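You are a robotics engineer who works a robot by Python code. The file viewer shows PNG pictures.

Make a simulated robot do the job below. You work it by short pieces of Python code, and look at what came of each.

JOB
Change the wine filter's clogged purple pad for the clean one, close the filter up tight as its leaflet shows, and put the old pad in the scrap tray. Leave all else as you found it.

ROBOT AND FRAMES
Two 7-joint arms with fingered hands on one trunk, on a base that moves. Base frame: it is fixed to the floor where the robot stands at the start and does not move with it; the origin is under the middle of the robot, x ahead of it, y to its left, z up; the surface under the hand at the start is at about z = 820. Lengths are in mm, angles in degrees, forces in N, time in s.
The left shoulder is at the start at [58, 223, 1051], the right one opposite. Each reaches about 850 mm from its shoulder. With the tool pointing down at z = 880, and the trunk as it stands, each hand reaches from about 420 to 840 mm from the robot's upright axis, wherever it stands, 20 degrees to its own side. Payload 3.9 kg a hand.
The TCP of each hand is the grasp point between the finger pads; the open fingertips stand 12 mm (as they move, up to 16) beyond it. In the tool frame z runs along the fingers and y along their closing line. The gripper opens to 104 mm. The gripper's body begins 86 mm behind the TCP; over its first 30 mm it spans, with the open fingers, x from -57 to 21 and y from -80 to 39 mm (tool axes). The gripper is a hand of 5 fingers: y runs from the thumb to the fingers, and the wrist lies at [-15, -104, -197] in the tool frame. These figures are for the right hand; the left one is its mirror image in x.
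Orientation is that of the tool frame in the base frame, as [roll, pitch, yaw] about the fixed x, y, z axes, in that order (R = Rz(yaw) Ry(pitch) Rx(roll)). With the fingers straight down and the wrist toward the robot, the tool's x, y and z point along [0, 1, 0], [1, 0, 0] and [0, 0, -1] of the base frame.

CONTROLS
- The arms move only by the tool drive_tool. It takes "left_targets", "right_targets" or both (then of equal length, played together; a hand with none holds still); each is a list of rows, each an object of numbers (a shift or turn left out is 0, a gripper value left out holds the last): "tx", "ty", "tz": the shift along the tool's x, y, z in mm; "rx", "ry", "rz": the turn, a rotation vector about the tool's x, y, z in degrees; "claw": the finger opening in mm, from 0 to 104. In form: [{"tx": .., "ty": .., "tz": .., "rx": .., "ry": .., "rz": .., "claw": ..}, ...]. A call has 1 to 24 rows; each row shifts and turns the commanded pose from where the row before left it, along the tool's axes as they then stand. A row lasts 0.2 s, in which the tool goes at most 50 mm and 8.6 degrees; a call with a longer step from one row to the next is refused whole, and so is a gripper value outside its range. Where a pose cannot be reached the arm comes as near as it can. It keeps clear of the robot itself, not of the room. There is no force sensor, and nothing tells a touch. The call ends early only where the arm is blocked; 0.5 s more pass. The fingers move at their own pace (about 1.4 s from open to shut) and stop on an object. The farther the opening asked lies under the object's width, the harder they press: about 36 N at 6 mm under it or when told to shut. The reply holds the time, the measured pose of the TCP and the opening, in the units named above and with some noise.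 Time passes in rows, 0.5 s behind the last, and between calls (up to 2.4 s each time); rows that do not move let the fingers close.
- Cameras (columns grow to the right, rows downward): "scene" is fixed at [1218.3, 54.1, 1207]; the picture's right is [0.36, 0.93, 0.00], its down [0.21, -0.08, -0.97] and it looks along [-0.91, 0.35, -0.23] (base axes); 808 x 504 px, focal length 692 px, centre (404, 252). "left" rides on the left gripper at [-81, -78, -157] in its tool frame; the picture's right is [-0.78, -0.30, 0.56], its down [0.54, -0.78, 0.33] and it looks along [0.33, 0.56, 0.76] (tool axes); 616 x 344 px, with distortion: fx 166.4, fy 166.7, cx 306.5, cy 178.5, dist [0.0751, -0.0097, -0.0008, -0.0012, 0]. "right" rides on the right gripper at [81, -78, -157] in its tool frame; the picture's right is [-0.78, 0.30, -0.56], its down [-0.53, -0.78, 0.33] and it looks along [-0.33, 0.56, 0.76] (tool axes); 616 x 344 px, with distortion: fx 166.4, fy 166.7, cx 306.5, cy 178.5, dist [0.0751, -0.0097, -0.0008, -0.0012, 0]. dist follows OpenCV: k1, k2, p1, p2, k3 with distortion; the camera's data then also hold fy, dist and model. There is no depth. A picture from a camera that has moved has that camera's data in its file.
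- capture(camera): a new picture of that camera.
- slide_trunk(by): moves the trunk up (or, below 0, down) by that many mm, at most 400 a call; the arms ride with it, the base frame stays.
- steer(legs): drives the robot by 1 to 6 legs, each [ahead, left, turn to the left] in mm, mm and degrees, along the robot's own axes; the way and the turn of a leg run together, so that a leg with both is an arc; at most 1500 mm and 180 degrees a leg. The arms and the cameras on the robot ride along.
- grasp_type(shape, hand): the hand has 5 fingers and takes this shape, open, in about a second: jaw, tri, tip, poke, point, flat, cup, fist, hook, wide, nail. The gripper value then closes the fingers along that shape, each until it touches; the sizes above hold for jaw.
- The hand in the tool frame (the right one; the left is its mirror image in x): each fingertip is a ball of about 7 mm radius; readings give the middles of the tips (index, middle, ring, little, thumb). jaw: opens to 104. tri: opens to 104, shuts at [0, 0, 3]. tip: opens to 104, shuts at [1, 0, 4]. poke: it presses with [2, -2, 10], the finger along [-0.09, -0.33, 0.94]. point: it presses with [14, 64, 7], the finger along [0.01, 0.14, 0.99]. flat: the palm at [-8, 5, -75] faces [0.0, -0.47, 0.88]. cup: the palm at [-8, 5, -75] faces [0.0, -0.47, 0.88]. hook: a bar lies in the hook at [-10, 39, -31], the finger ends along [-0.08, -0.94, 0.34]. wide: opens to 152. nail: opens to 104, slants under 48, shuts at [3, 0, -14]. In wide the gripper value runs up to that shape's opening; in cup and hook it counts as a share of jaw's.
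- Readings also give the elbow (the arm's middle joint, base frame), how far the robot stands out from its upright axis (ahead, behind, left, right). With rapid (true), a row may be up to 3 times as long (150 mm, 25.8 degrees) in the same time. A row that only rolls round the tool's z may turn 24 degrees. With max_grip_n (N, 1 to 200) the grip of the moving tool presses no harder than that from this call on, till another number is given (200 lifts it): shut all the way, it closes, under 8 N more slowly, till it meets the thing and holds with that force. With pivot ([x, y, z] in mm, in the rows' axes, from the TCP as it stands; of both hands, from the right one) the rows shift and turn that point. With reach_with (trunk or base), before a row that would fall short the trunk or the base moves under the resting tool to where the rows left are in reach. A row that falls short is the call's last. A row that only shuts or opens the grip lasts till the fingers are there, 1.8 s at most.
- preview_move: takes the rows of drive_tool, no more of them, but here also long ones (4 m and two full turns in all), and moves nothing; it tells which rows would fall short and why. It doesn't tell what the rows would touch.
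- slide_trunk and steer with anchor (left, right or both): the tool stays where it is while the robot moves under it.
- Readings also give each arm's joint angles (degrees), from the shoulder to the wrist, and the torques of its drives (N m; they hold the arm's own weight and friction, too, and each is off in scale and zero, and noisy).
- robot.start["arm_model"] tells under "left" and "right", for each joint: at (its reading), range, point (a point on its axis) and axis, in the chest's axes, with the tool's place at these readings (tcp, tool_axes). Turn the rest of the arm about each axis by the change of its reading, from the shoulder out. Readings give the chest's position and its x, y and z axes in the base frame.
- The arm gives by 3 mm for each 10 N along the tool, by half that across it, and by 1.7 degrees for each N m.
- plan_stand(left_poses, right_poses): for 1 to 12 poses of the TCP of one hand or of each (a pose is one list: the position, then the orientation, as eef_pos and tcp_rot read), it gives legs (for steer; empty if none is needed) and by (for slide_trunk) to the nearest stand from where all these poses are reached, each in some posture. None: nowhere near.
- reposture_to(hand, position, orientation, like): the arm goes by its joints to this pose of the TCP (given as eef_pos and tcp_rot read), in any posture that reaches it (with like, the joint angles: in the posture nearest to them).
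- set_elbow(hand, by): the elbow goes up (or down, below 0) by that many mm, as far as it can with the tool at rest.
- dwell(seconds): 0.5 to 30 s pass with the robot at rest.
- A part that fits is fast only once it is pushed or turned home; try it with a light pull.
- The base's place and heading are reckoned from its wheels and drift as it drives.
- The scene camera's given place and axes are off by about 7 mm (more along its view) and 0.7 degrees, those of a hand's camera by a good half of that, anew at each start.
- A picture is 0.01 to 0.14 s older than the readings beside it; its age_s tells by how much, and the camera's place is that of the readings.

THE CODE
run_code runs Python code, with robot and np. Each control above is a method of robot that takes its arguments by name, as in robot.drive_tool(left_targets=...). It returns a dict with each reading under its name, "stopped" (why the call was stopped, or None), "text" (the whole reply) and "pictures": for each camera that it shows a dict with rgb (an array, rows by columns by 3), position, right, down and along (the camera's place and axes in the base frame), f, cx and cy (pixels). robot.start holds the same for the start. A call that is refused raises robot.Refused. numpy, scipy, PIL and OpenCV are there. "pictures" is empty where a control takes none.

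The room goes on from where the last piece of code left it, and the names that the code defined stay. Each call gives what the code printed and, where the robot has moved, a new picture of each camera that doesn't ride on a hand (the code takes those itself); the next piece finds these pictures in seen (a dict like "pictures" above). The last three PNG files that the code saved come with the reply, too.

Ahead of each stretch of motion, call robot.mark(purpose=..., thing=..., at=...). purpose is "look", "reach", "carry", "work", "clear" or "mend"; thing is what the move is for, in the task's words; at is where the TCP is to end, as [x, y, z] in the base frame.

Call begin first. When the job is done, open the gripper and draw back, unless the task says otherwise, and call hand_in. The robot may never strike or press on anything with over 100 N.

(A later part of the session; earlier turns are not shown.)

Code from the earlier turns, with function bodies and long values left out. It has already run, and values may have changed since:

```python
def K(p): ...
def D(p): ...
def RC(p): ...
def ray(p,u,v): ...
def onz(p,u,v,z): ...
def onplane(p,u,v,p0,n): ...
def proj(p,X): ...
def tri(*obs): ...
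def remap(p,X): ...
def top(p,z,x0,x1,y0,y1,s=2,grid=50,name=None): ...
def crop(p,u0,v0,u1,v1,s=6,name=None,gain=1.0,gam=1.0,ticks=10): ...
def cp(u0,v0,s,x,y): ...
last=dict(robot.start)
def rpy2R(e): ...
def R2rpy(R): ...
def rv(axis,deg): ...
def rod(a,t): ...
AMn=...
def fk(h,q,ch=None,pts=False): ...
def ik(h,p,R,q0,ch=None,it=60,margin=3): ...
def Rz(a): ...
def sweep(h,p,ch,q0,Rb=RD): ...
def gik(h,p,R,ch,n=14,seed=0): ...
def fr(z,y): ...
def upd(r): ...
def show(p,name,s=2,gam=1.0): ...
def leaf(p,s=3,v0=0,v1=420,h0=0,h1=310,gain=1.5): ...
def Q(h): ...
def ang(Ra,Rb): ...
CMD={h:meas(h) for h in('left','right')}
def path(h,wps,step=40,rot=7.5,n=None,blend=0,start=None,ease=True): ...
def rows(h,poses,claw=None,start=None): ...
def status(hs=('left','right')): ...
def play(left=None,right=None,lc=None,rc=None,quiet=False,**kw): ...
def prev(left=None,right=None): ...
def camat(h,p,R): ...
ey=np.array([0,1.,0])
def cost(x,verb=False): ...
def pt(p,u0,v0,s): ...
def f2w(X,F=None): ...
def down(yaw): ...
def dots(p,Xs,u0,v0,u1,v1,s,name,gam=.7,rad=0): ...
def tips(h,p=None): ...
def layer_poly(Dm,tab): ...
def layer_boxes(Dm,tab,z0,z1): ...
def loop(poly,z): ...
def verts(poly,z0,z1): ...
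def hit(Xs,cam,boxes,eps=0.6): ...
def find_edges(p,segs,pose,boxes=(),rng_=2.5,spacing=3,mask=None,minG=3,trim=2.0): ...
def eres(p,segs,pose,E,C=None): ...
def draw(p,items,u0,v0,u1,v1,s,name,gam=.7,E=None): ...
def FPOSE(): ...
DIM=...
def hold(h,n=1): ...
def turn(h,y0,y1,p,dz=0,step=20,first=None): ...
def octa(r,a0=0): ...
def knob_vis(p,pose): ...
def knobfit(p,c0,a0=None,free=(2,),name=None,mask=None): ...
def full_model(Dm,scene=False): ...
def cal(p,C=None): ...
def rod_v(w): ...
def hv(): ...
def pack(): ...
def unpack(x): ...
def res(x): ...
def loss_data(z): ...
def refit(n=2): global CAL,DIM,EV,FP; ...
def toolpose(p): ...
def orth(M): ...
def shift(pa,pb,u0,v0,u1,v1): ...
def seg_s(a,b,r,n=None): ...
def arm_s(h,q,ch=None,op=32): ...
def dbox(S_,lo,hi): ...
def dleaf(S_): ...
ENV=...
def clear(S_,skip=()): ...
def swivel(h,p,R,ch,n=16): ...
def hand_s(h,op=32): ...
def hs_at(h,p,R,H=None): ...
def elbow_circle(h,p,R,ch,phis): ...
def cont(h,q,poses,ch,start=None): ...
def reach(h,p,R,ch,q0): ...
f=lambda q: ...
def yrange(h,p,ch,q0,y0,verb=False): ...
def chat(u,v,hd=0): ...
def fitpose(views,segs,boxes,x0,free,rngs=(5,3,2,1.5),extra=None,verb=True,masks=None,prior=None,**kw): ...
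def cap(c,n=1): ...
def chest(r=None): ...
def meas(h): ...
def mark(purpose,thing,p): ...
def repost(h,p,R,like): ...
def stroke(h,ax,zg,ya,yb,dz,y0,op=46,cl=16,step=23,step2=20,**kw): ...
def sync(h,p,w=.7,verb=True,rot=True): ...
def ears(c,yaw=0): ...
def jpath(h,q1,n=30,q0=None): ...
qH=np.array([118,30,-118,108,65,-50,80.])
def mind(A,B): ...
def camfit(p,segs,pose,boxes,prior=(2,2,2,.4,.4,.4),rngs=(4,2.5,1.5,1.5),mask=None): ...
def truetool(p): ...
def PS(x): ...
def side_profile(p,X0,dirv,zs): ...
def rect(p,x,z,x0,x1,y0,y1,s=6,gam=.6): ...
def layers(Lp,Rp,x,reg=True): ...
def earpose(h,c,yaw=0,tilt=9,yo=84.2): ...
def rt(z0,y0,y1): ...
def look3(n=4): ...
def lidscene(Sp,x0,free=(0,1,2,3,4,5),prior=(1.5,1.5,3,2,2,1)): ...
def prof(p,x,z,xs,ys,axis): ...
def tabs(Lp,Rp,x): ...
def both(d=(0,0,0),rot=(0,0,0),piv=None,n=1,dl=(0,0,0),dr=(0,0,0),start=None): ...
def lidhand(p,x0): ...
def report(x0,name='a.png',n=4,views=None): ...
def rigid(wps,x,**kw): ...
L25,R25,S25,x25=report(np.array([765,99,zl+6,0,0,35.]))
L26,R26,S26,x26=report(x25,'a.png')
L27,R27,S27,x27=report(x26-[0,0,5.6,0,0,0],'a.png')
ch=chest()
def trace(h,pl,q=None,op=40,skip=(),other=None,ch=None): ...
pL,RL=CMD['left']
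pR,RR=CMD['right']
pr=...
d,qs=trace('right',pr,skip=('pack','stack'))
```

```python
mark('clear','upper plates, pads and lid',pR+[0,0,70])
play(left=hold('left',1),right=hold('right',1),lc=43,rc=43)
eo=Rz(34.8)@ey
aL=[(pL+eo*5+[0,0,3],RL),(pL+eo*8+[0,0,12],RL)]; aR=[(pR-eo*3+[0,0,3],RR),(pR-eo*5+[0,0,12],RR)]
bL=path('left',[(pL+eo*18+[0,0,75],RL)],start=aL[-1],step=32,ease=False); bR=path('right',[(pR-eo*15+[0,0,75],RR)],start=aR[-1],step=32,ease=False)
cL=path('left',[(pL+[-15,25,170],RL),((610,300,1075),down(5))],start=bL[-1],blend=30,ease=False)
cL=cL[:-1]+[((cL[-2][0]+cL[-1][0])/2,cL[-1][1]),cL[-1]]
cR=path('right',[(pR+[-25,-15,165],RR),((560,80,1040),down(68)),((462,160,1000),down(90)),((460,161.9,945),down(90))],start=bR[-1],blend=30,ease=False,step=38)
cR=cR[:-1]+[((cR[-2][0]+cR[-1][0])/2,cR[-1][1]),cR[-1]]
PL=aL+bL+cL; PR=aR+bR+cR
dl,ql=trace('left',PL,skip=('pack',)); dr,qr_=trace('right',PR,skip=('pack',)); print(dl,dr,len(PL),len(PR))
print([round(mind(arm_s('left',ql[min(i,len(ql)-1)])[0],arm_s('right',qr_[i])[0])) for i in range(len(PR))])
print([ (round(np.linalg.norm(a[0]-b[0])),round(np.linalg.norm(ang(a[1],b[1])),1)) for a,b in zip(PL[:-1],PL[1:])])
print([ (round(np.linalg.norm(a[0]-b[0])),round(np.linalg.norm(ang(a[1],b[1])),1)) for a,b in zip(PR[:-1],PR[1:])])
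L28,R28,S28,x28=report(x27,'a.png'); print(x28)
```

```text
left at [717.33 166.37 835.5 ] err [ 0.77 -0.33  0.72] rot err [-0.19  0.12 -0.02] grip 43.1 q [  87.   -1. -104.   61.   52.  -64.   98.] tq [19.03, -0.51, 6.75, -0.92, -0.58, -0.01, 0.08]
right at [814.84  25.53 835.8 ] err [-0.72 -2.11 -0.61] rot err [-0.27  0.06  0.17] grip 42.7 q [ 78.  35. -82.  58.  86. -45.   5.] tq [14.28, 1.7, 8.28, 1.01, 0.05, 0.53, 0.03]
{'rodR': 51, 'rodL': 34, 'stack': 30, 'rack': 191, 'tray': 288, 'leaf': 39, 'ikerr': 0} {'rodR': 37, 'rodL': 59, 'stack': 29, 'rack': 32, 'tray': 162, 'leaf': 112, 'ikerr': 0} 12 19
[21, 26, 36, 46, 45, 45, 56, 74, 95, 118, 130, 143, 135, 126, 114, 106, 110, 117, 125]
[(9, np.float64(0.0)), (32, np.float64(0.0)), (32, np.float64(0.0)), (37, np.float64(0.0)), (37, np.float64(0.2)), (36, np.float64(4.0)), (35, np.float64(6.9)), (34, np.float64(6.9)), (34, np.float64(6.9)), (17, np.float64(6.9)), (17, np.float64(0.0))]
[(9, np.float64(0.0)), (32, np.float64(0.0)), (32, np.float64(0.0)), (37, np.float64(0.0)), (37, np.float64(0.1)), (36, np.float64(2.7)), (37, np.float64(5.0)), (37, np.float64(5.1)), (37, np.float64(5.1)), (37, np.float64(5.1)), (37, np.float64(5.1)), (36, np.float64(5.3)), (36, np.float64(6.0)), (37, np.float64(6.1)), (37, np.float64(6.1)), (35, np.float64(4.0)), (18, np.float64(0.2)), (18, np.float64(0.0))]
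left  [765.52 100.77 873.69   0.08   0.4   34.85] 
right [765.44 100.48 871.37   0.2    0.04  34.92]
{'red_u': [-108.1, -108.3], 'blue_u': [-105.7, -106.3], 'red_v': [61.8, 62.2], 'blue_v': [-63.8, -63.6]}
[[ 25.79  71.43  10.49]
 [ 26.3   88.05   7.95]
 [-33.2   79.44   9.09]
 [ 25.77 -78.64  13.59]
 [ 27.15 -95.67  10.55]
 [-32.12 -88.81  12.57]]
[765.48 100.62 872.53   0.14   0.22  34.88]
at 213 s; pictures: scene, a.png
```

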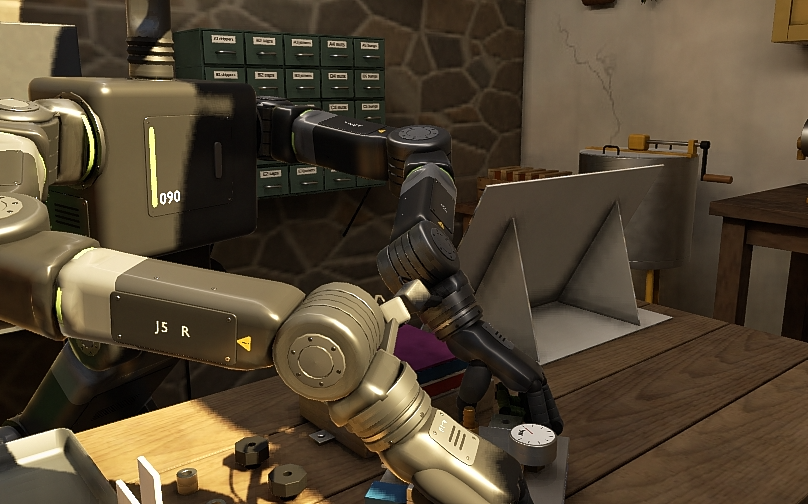

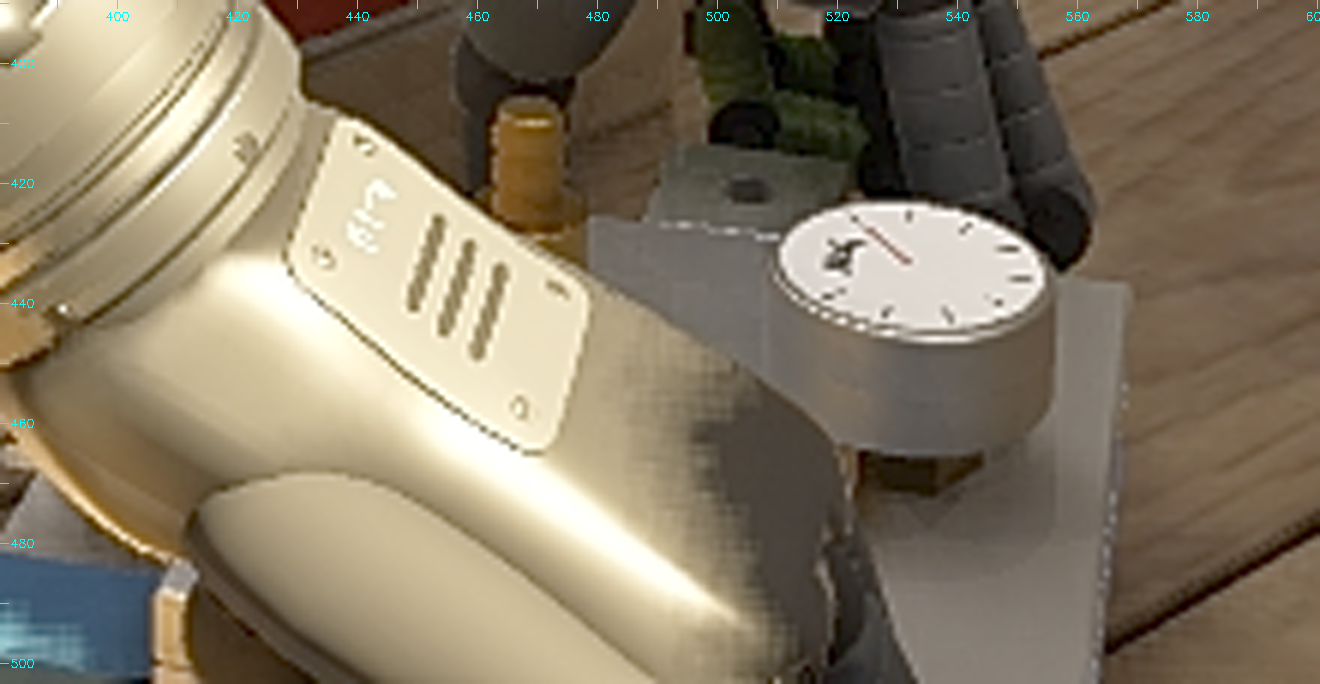

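```python
play(left=PL[:4],right=PR[:4],quiet=True)
mark('reach','clogged purple pad',(460,161.9,905))
play(left=PL[4:],right=PR[4:],rc=[46])
L29,R29,S29=look3(4)
show(L29,'a.png',2,.7); show(R29,'b.png',2,.7); crop(S29,280,280,600,504,4,'c.png',gam=.6)
print(last['right_fingertips']); print(toolpose(R29)[0],meas('right')[0])
```

```text
left at [ 610.57  300.26 1076.9 ] err [0.57 0.26 1.9 ] rot err [-0.2  -0.02 -0.  ] grip 42.6 q [110.  33. -90.  94.  77. -73.  51.] tq [16.74, -1.53, 8.05, -2.35, -0.38, 0.36, 0.06]
right at [459.31 158.49 942.5 ] err [-0.69 -3.41 -2.5 ] rot err [ 0.1  0.2 -0. ] grip 44.4 q [ 89.  36. -86. 120.  79. -57.  15.] tq [10.36, -0.5, 9.05, 0.59, -0.3, 0.52, 0.1]
[[9.7, 29.9, 4.1], [-9.7, 29.7, 4.7], [-24.3, -7.2, -54.5], [-36.2, -7.8, -63.3], [-0.3, -30.5, 3.5]]
[460.26 159.25 943.41] [459.31 158.49 942.5 ]
at 218 s; pictures: scene, a.png, b.png, c.png
```

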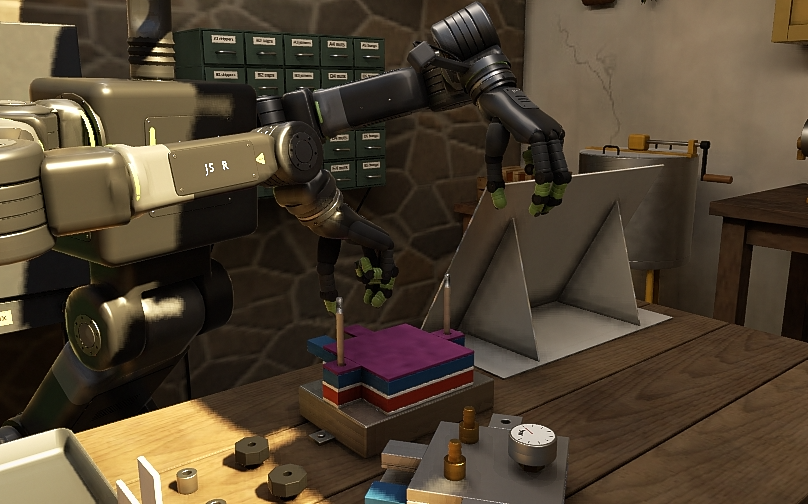

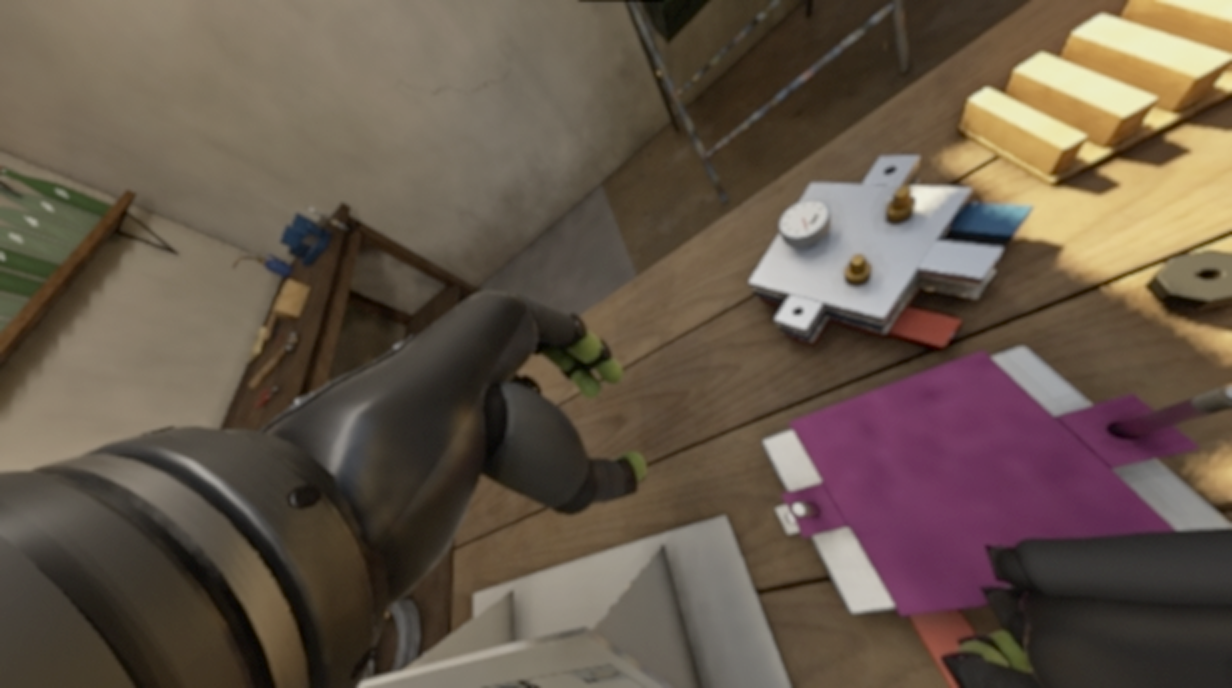

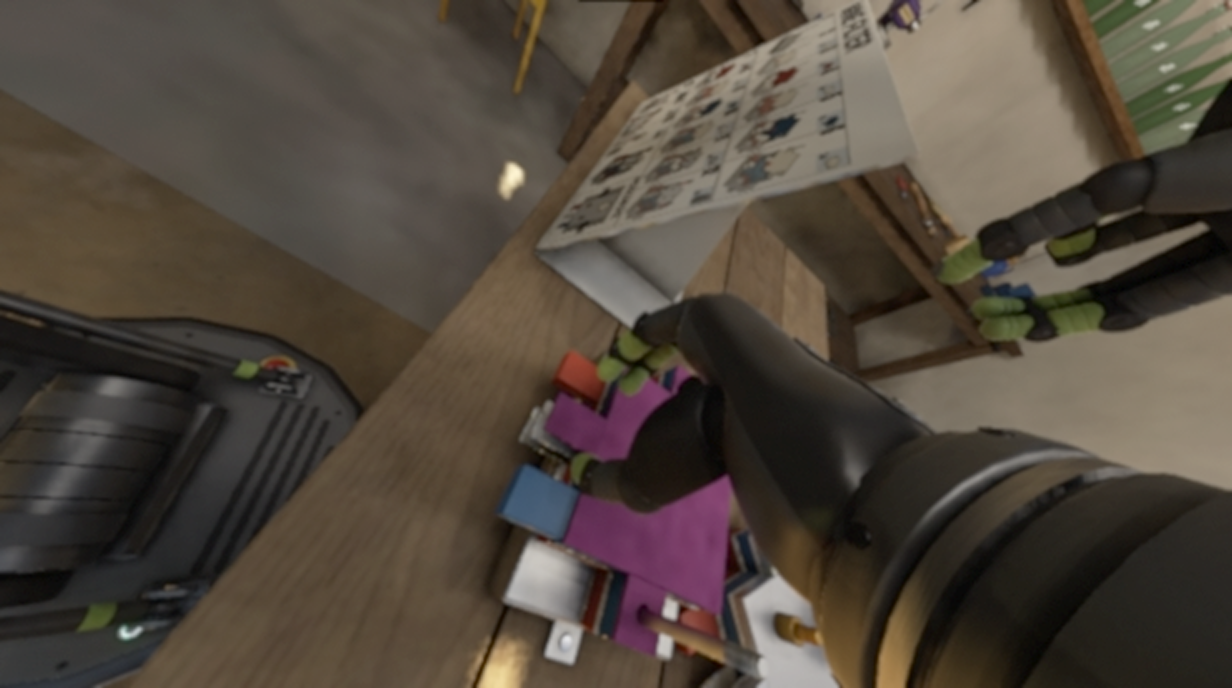

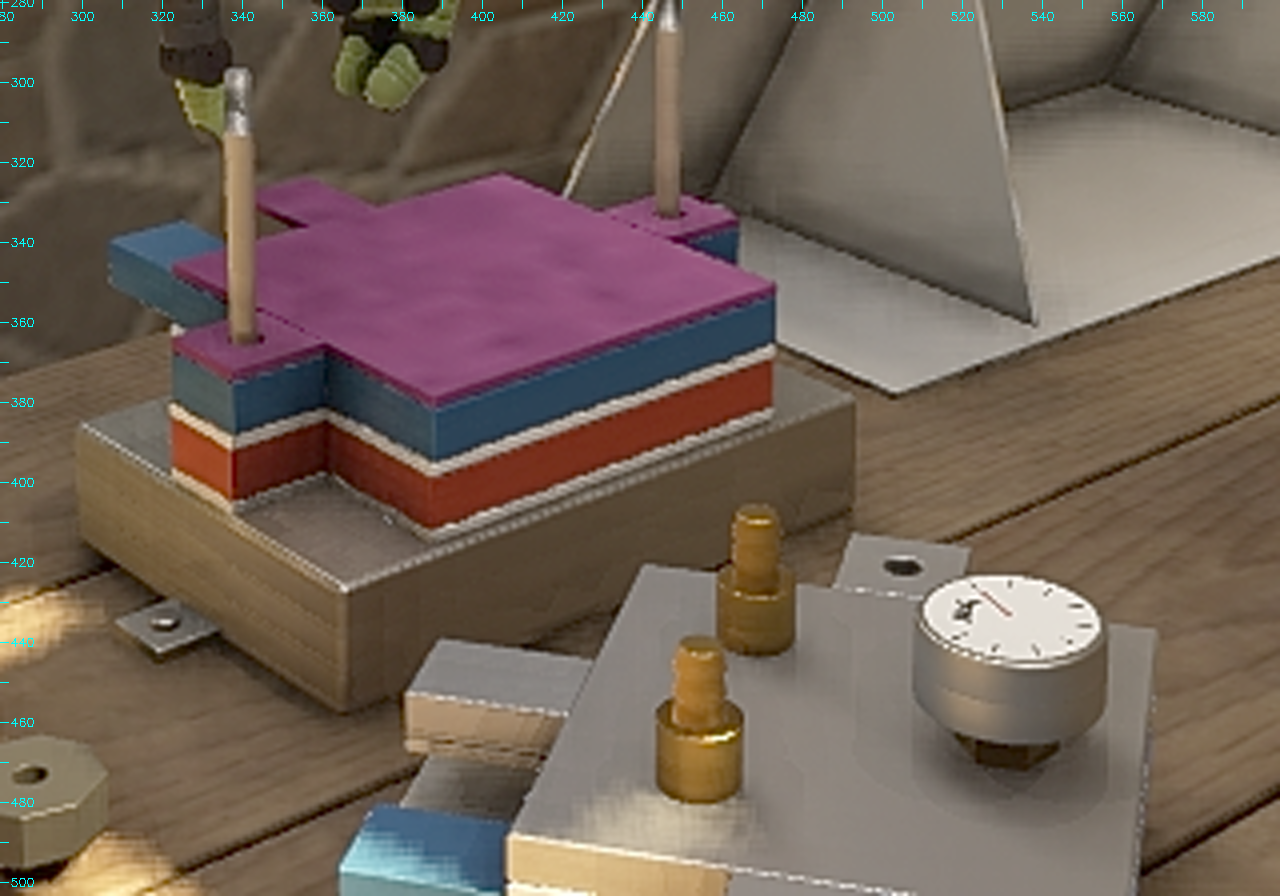

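```python
pp=layer_poly(DIM,'c'); PADT=loop(pp,0); PADB=loop(pp,-4); PBX=layer_boxes(DIM,'c',-3.9,-.1)
xP=np.array([545.94,161.87,904,0,0,-.08])
LOW=loop(layer_poly(DIM,'r'),-20)+loop(layer_poly(DIM,'l'),-24)+loop(layer_poly(DIM,'l'),-40)+[s for i,s in enumerate(loop(layer_poly(DIM,'r'),-4)) if i in(7,8,9)]
LBX=PBX+layer_boxes(DIM,'r',-19.9,-4.1)+layer_boxes(DIM,'c',-23.9,-20.1)+layer_boxes(DIM,'l',-39.9,-24.1)+layer_boxes(DIM,'c',-44,-40.1)
x,E=fitpose([S29],PADT+PADB,LBX,xP,[0,1,2,5],rngs=(2.5,1.5,1.2),spacing=2)
draw(S29,[(PADT+PADB+LOW,PS(xP),LBX)],290,290,490,420,6,'a.png',gam=.6)
E=camfit(R29,PADT+LOW,PS(xP),LBX)
print('true tool',truetool(R29)[0],ang(CMD['right'][1],truetool(R29)[1]),'cam',toolpose(R29)[0],'meas',meas('right')[0],'cmd',CMD['right'][0])
draw(R29,[(PADT+LOW,PS(xP),LBX)],235,160,385,340,6,'b.png',gam=.6,E=E)
dots(S29,tips('right',truetool(R29))[[0,1,4]],305,275,405,325,10,'c.png',rad=7)
print(tips('right',truetool(R29)))
```

```text
fit [546.47 162.15 904.39   0.     0.     0.15] n [268] med [0.19] sd [1.1  0.88 0.55 0.12]
right camfit [-0.2   2.06 -1.83 -0.64  0.07 -0.15] 169 med 0.27
true tool [459.3  158.37 944.27] [0.59 0.47 0.14] cam [460.26 159.25 943.41] meas [459.31 158.49 942.5 ] cmd [460.  161.9 945. ]
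[[ 449.5   188.29  940.56]
 [ 468.89  188.14  939.8 ]
 [ 484.07  150.67  998.49]
 [ 496.04  150.   1007.19]
 [ 459.65  127.91  940.45]]
at 218 s; pictures: a.png, b.png, c.png
```

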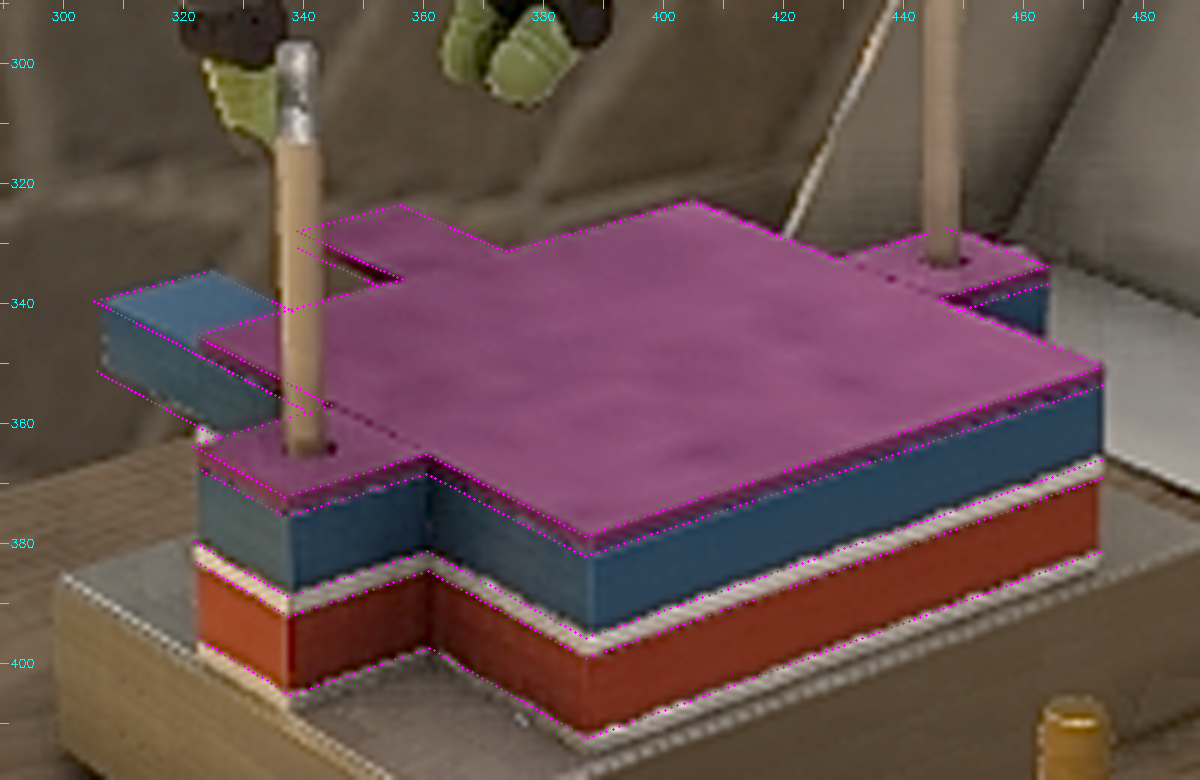

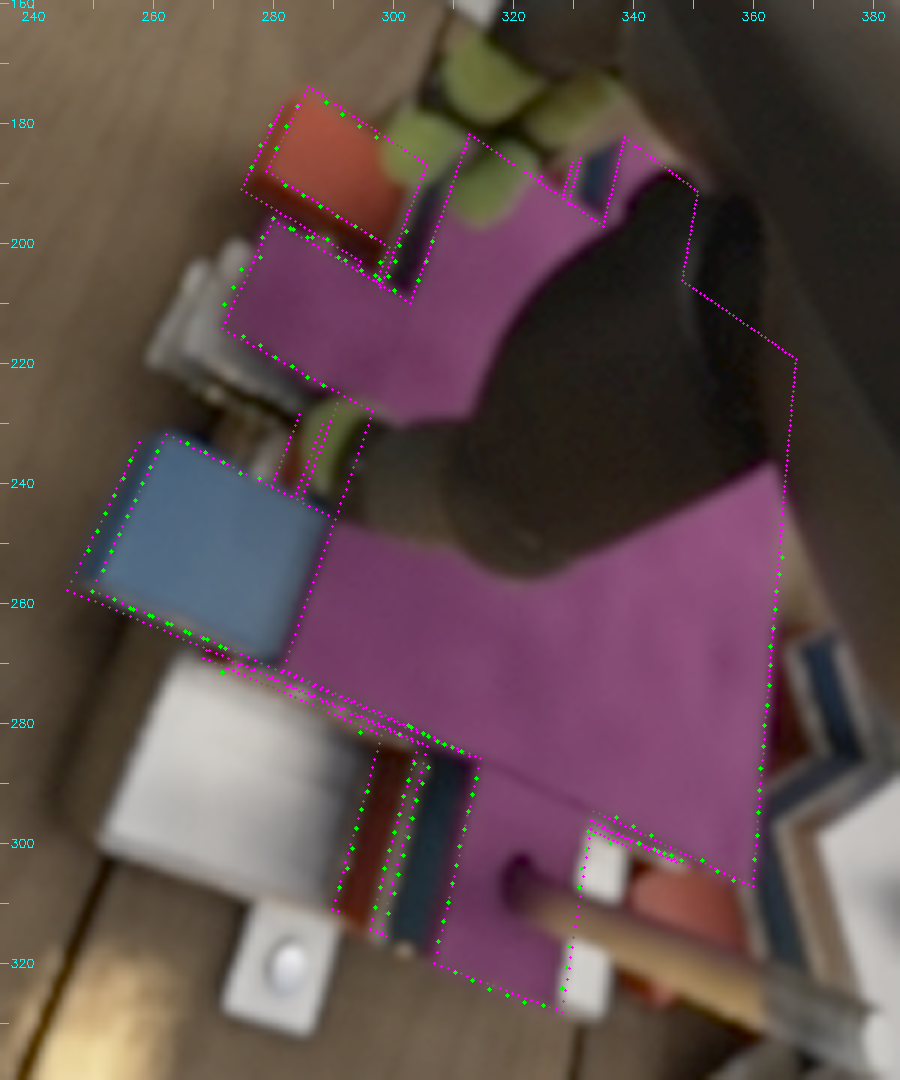

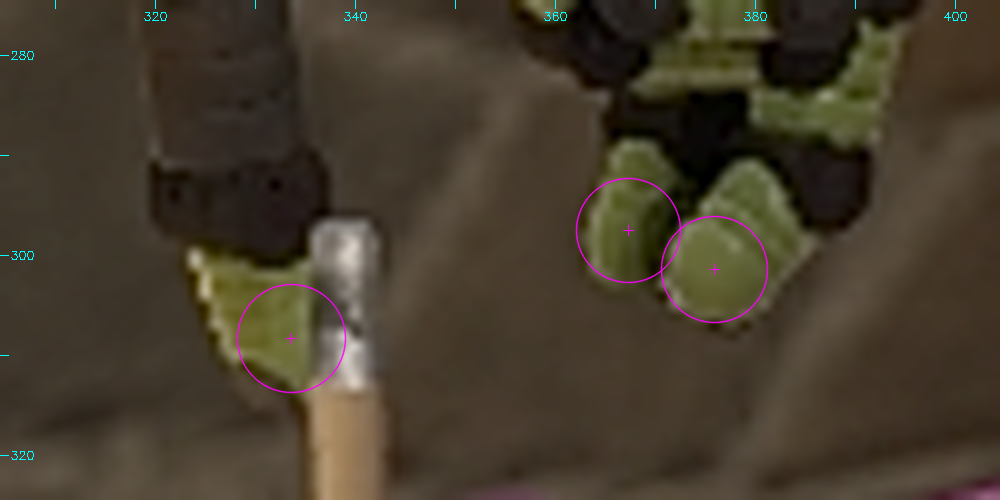

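```python
CMD['right']=(np.array([459.4,158.6,944.2]),CMD['right'][1])
gP=np.array([458.5,161.9,906.0])
play(right=path('right',[((458.5,161.9,928),down(90)),(gP,down(90))],step=16,blend=5),rc=[39])
L30,R30,S30=look3(4)
E=camfit(R30,PADT+LOW,PS(xP),LBX); TT=truetool(R30)
print('true tool',TT[0],ang(CMD['right'][1],TT[1]),'cam',toolpose(R30)[0],'meas',meas('right')[0],'cmd',CMD['right'][0])
print(tips('right',TT))
dots(S30,tips('right',TT)[[0,1,4]],305,295,405,355,10,'c.png',rad=7); dots(R30,tips('right',TT)[[0,1,4]],255,160,345,260,10,'b.png',rad=7)
```

```text
right at [458.92 162.41 906.1 ] err [0.42 0.51 0.1 ] rot err [0.1 0.2 0.1] grip 38.9 q [ 84.  35. -88. 120.  73. -54.  15.] tq [10.29, 0.75, 8.94, 0.77, -0.27, 0.58, 0.0]
right camfit [-4.43  3.05 -0.21 -0.76 -0.69  0.39] 169 med 0.37
true tool [458.59 163.57 904.99] [ 0.85 -0.37  0.52] cam [459.68 164.35 906.4 ] meas [458.92 162.41 906.1 ] cmd [458.5 161.9 906. ]
[[450.67 190.66 900.75]
 [467.67 190.32 900.95]
 [482.61 155.78 959.54]
 [494.46 155.16 968.4 ]
 [458.56 135.71 901.88]]
at 219 s; pictures: scene, c.png, b.png
```

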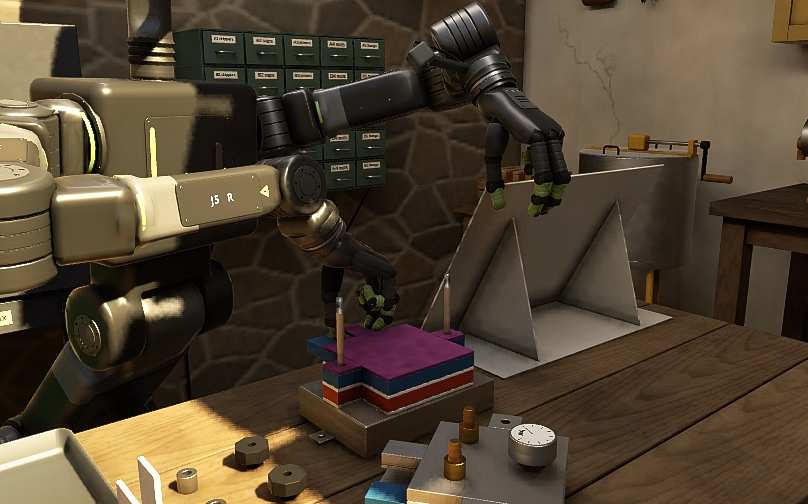

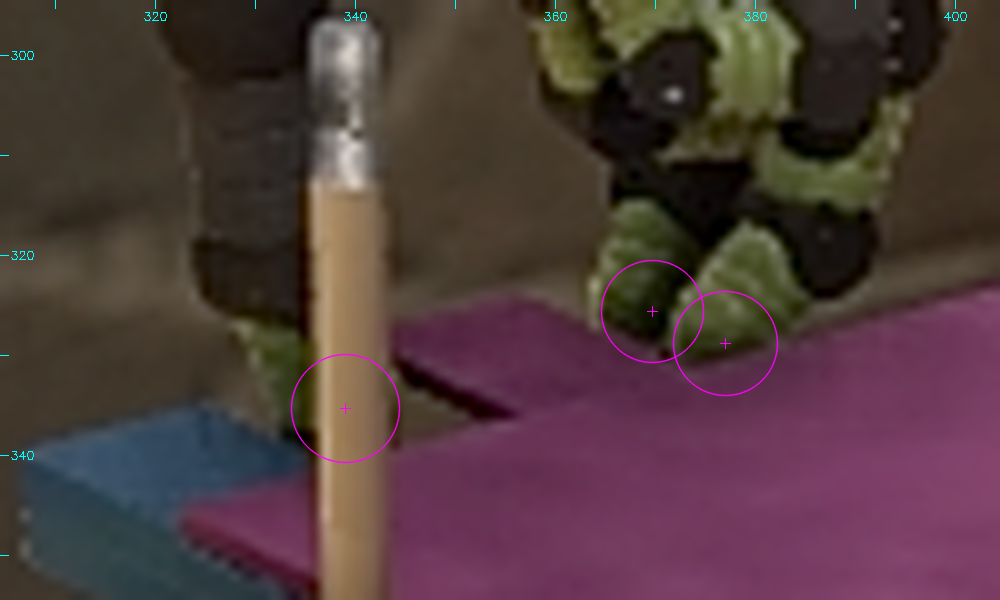

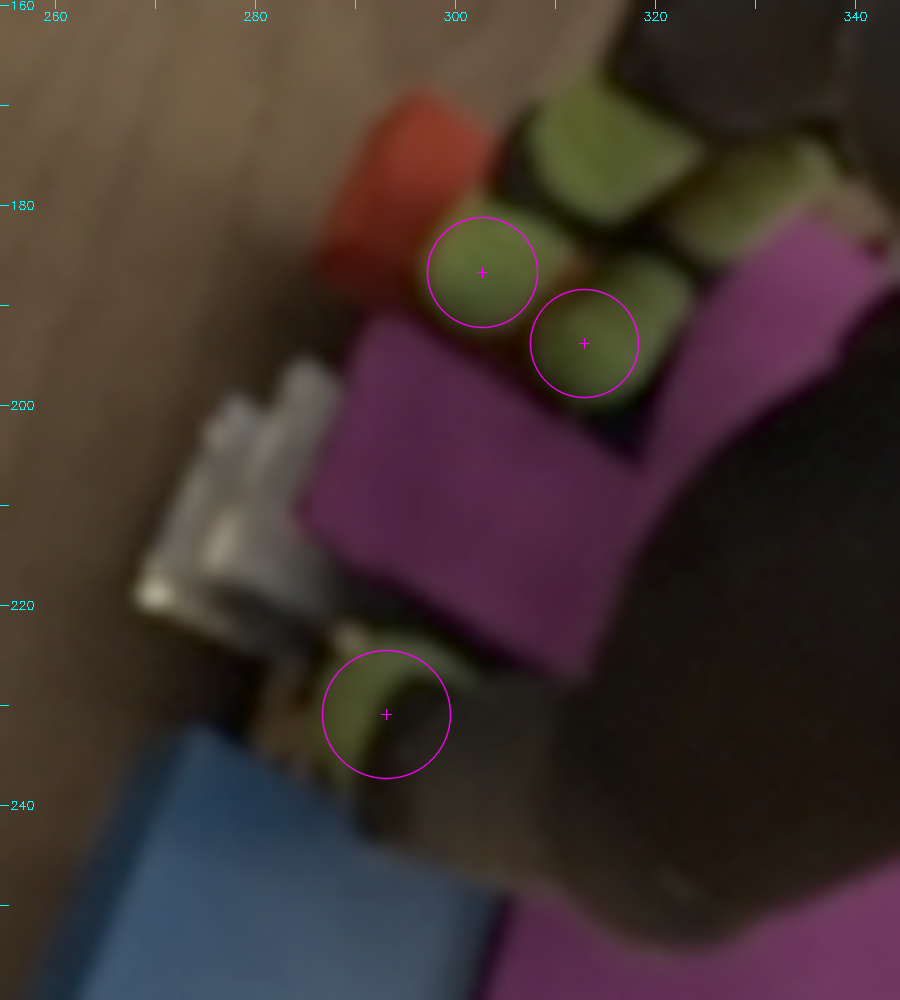

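```python
CMD['right']=(CMD['right'][0]+[0.3,1.2,0],CMD['right'][1])
play(right=[(gP,down(90))]*2,rc=[None,14],max_grip_n=14,quiet=True)
print(last['right_fingertips'],last['right_grip_width'])
mark('carry','clogged purple pad',(415,-310,840))
play(right=path('right',[(gP+[0,0,12],down(90))],n=3))
L31,R31,S31=look3(4)
print(last['right_fingertips'])
def padfit(views,x0,rngs=(4,2.5,1.5,1.2),free=range(6),prior=(5,5,10,5,5,3),masks=None,verb=True):
    return fitpose(views,PADT+PADB,PBX,x0,free,rngs=rngs,spacing=2,prior=np.array(prior)/.5,masks=masks,verb=verb)
x31,E=padfit([S31],xP+[0,0,10,0,0,0],prior=(1,1,10,5,5,1))
draw(S31,[(PADT+PADB,PS(x31),PBX)],290,280,490,410,6,'a.png',gam=.6); crop(R31,235,150,385,340,6,'b.png',gam=.6);
```

```text
[[7.6, 19.5, 4.3], [-8.8, 19.2, 3.4], [-25.5, -7.3, -61.2], [-35.6, -7.9, -66.9], [0.5, -18.1, 2.8]] 24.7
right at [458.98 163.23 919.5 ] err [0.48 1.33 1.5 ] rot err [0.1 0.2 0.1] grip 24.3 q [ 86.  35. -87. 120.  75. -56.  15.] tq [11.11, 0.03, 9.31, 0.37, -0.25, 0.55, 0.08]
[[7.6, 19.5, 4.3], [-8.5, 18.7, 3.9], [-25.2, -5.0, -64.8], [-37.6, -4.8, -70.9], [0.5, -18.1, 2.8]]
fit [545.77 162.3  911.65  -0.98   2.84   0.34] n [214] med [0.27] sd [0.94 0.76 0.46 0.12 0.09 0.22]
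at 222 s; pictures: scene, a.png, b.png
```

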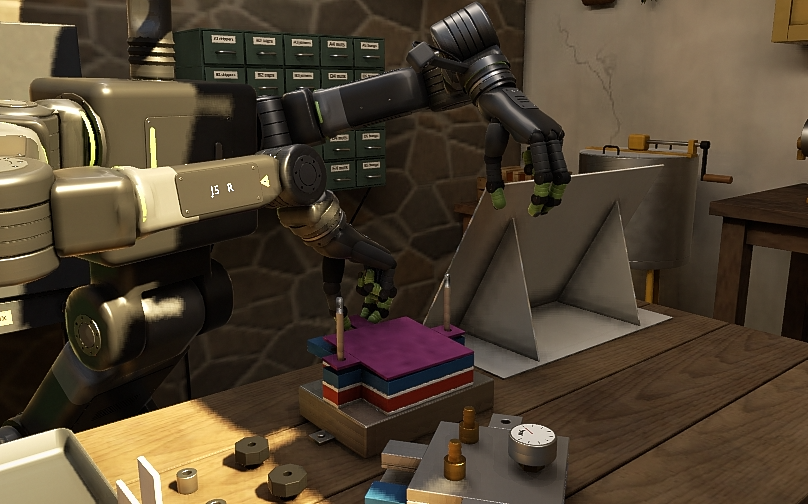

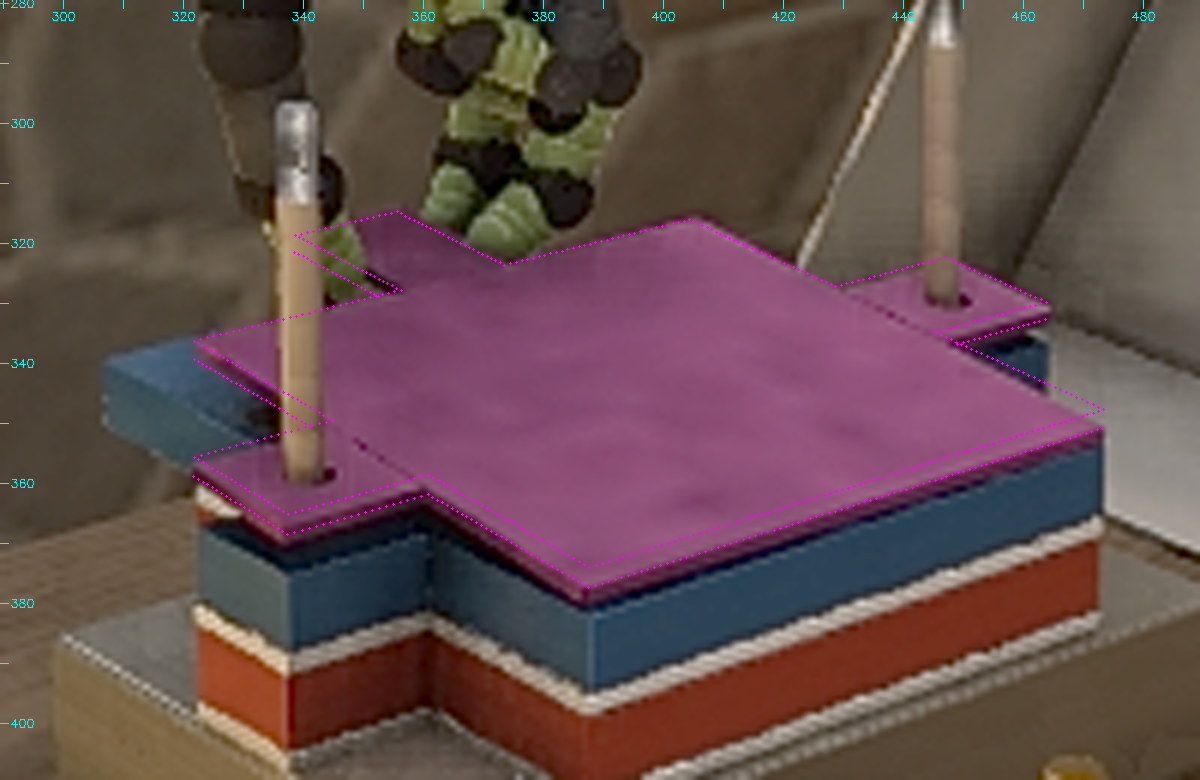

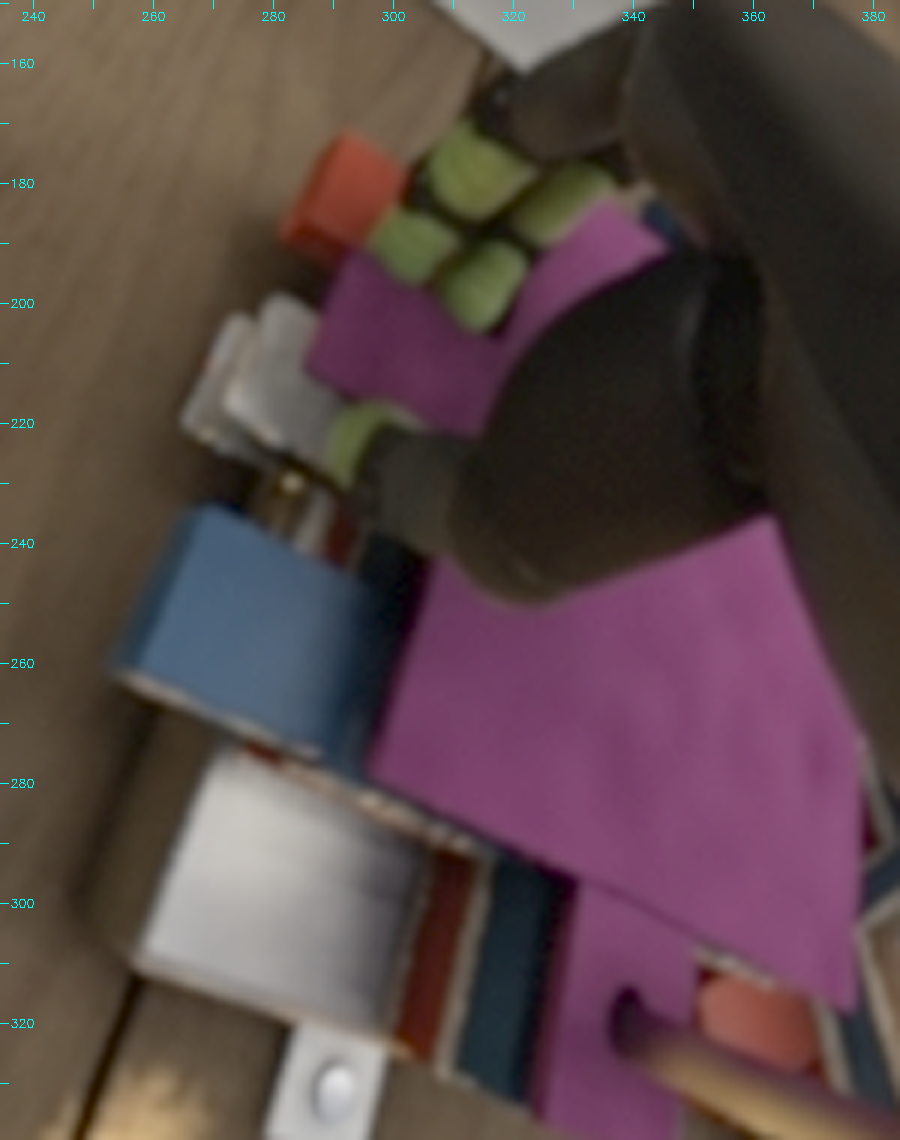

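```python
x31,E=padfit([S31],[545.9,162.3,910.5,-1,4,.2],prior=(.7,.7,10,5,5,1),rngs=(2.5,1.5,1.2))
o,R=PS(x31); print(np.array([[66,66,-4],[66,-66,-4],[-87,14,-2],[-87,-14,-2]])@R.T+o); print(tips('right'))
draw(S31,[(PADT+PADB,PS(x31),PBX)],290,280,490,410,6,'a.png',gam=.6); crop(S31,370,335,490,395,10,'b.png',gam=.6); crop(L31,370,160,616,344,5,'c.png',gam=.7);
```

```text
fit [546.41 162.39 910.1   -0.63   4.48  -0.43] n [272] med [0.2] sd [0.85 0.64 0.41 0.08 0.09 0.17]
[[612.33 227.86 900.22]
 [611.45  95.87 901.68]
 [459.61 177.02 914.75]
 [459.43 149.02 915.06]]
[[451.33 182.73 915.26]
 [467.43 181.95 915.6 ]
 [484.41 158.16 984.2 ]
 [496.83 158.38 990.26]
 [458.5  145.14 916.67]]
at 222 s; pictures: a.png, b.png, c.png
```

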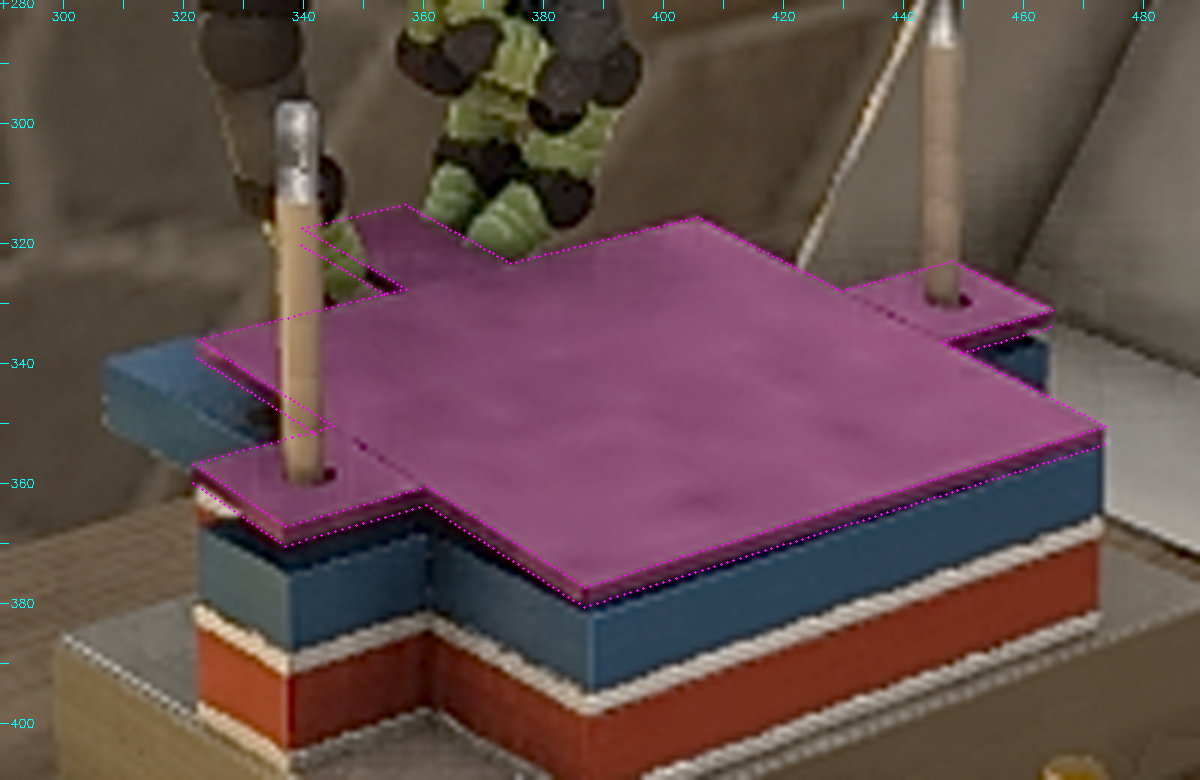

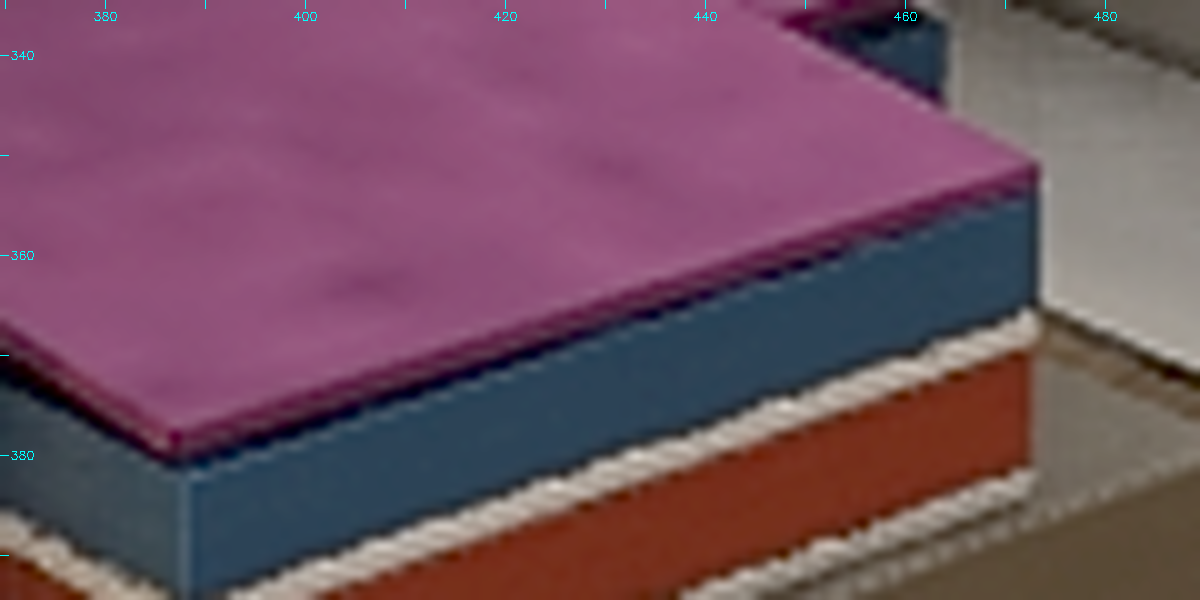

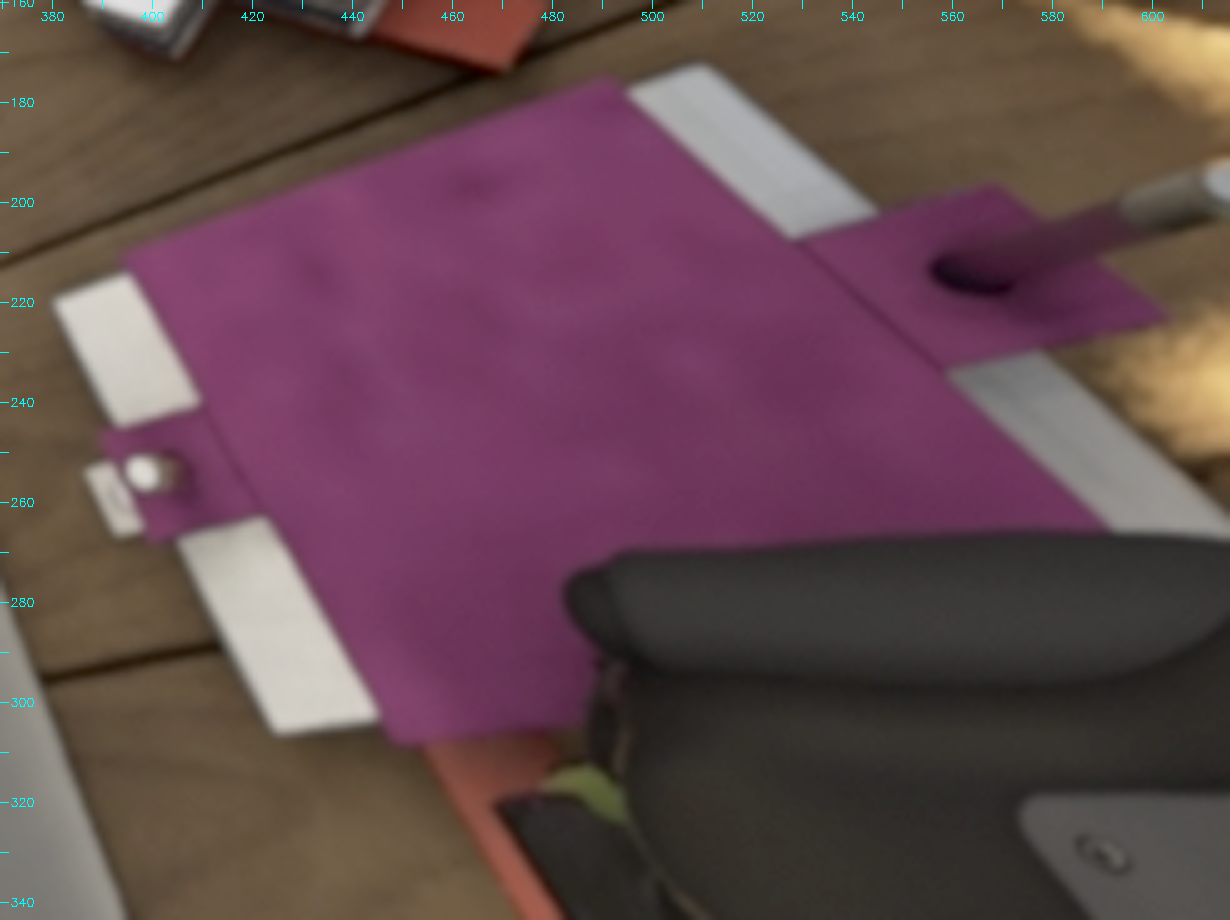

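```python
CMD['right']=(CMD['right'][0]+[0.3,0.9,1.0],CMD['right'][1])
Rb=rv(ey,-5)@down(90)
play(right=hold('right',1)+path('right',[(gP+[0.3,0,28],Rb)],n=4),rc=[10],max_grip_n=24)
L32,R32,S32=look3(4)
print(last['right_fingertips'])
best=None
def padsearch(views,x0,cands,**kw):
    best=None
    for d in cands:
        x,E=padfit(views,np.array(x0)+d,verb=False,**kw); sc=sum(np.sum(np.exp(-eres(p,PADT+PADB,PS(x),e)**2/.2)) for p,e in zip(views,E))
        if best is None or sc>best[0]: best=(sc,x,E)
    print('pad',best[1],'score',round(best[0])); return best[1],best[2]
x32,E=padsearch([S32],[545.9,162,932,0,0,0],[[0,0,-1.5*a,0,a,0] for a in(-2,0,2,4,6,8,10)],prior=(.7,.7,10,5,5,1),rngs=(3,2,1.5,1.2))
draw(S32,[(PADT+PADB,PS(x32),PBX)],290,270,490,400,6,'a.png',gam=.6); crop(R32,235,150,385,340,6,'b.png',gam=.6);
```

```text
right at [459.42 162.98 932.8 ] err [ 0.62  1.08 -1.2 ] rot err [0.1  0.1  0.11] grip 21.6 q [ 88.  34. -87. 123.  70. -58.  19.] tq [10.4, 0.62, 9.17, 0.75, -0.43, 0.53, 0.13]
[[9.6, 18.0, 4.9], [-10.1, 18.2, 2.3], [-25.3, -4.3, -64.9], [-37.6, -4.8, -70.9], [0.5, -18.1, 2.8]]
pad [545.96 161.9  930.46  -0.39   0.49  -0.42] score 194
at 223 s; pictures: scene, a.png, b.png
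```

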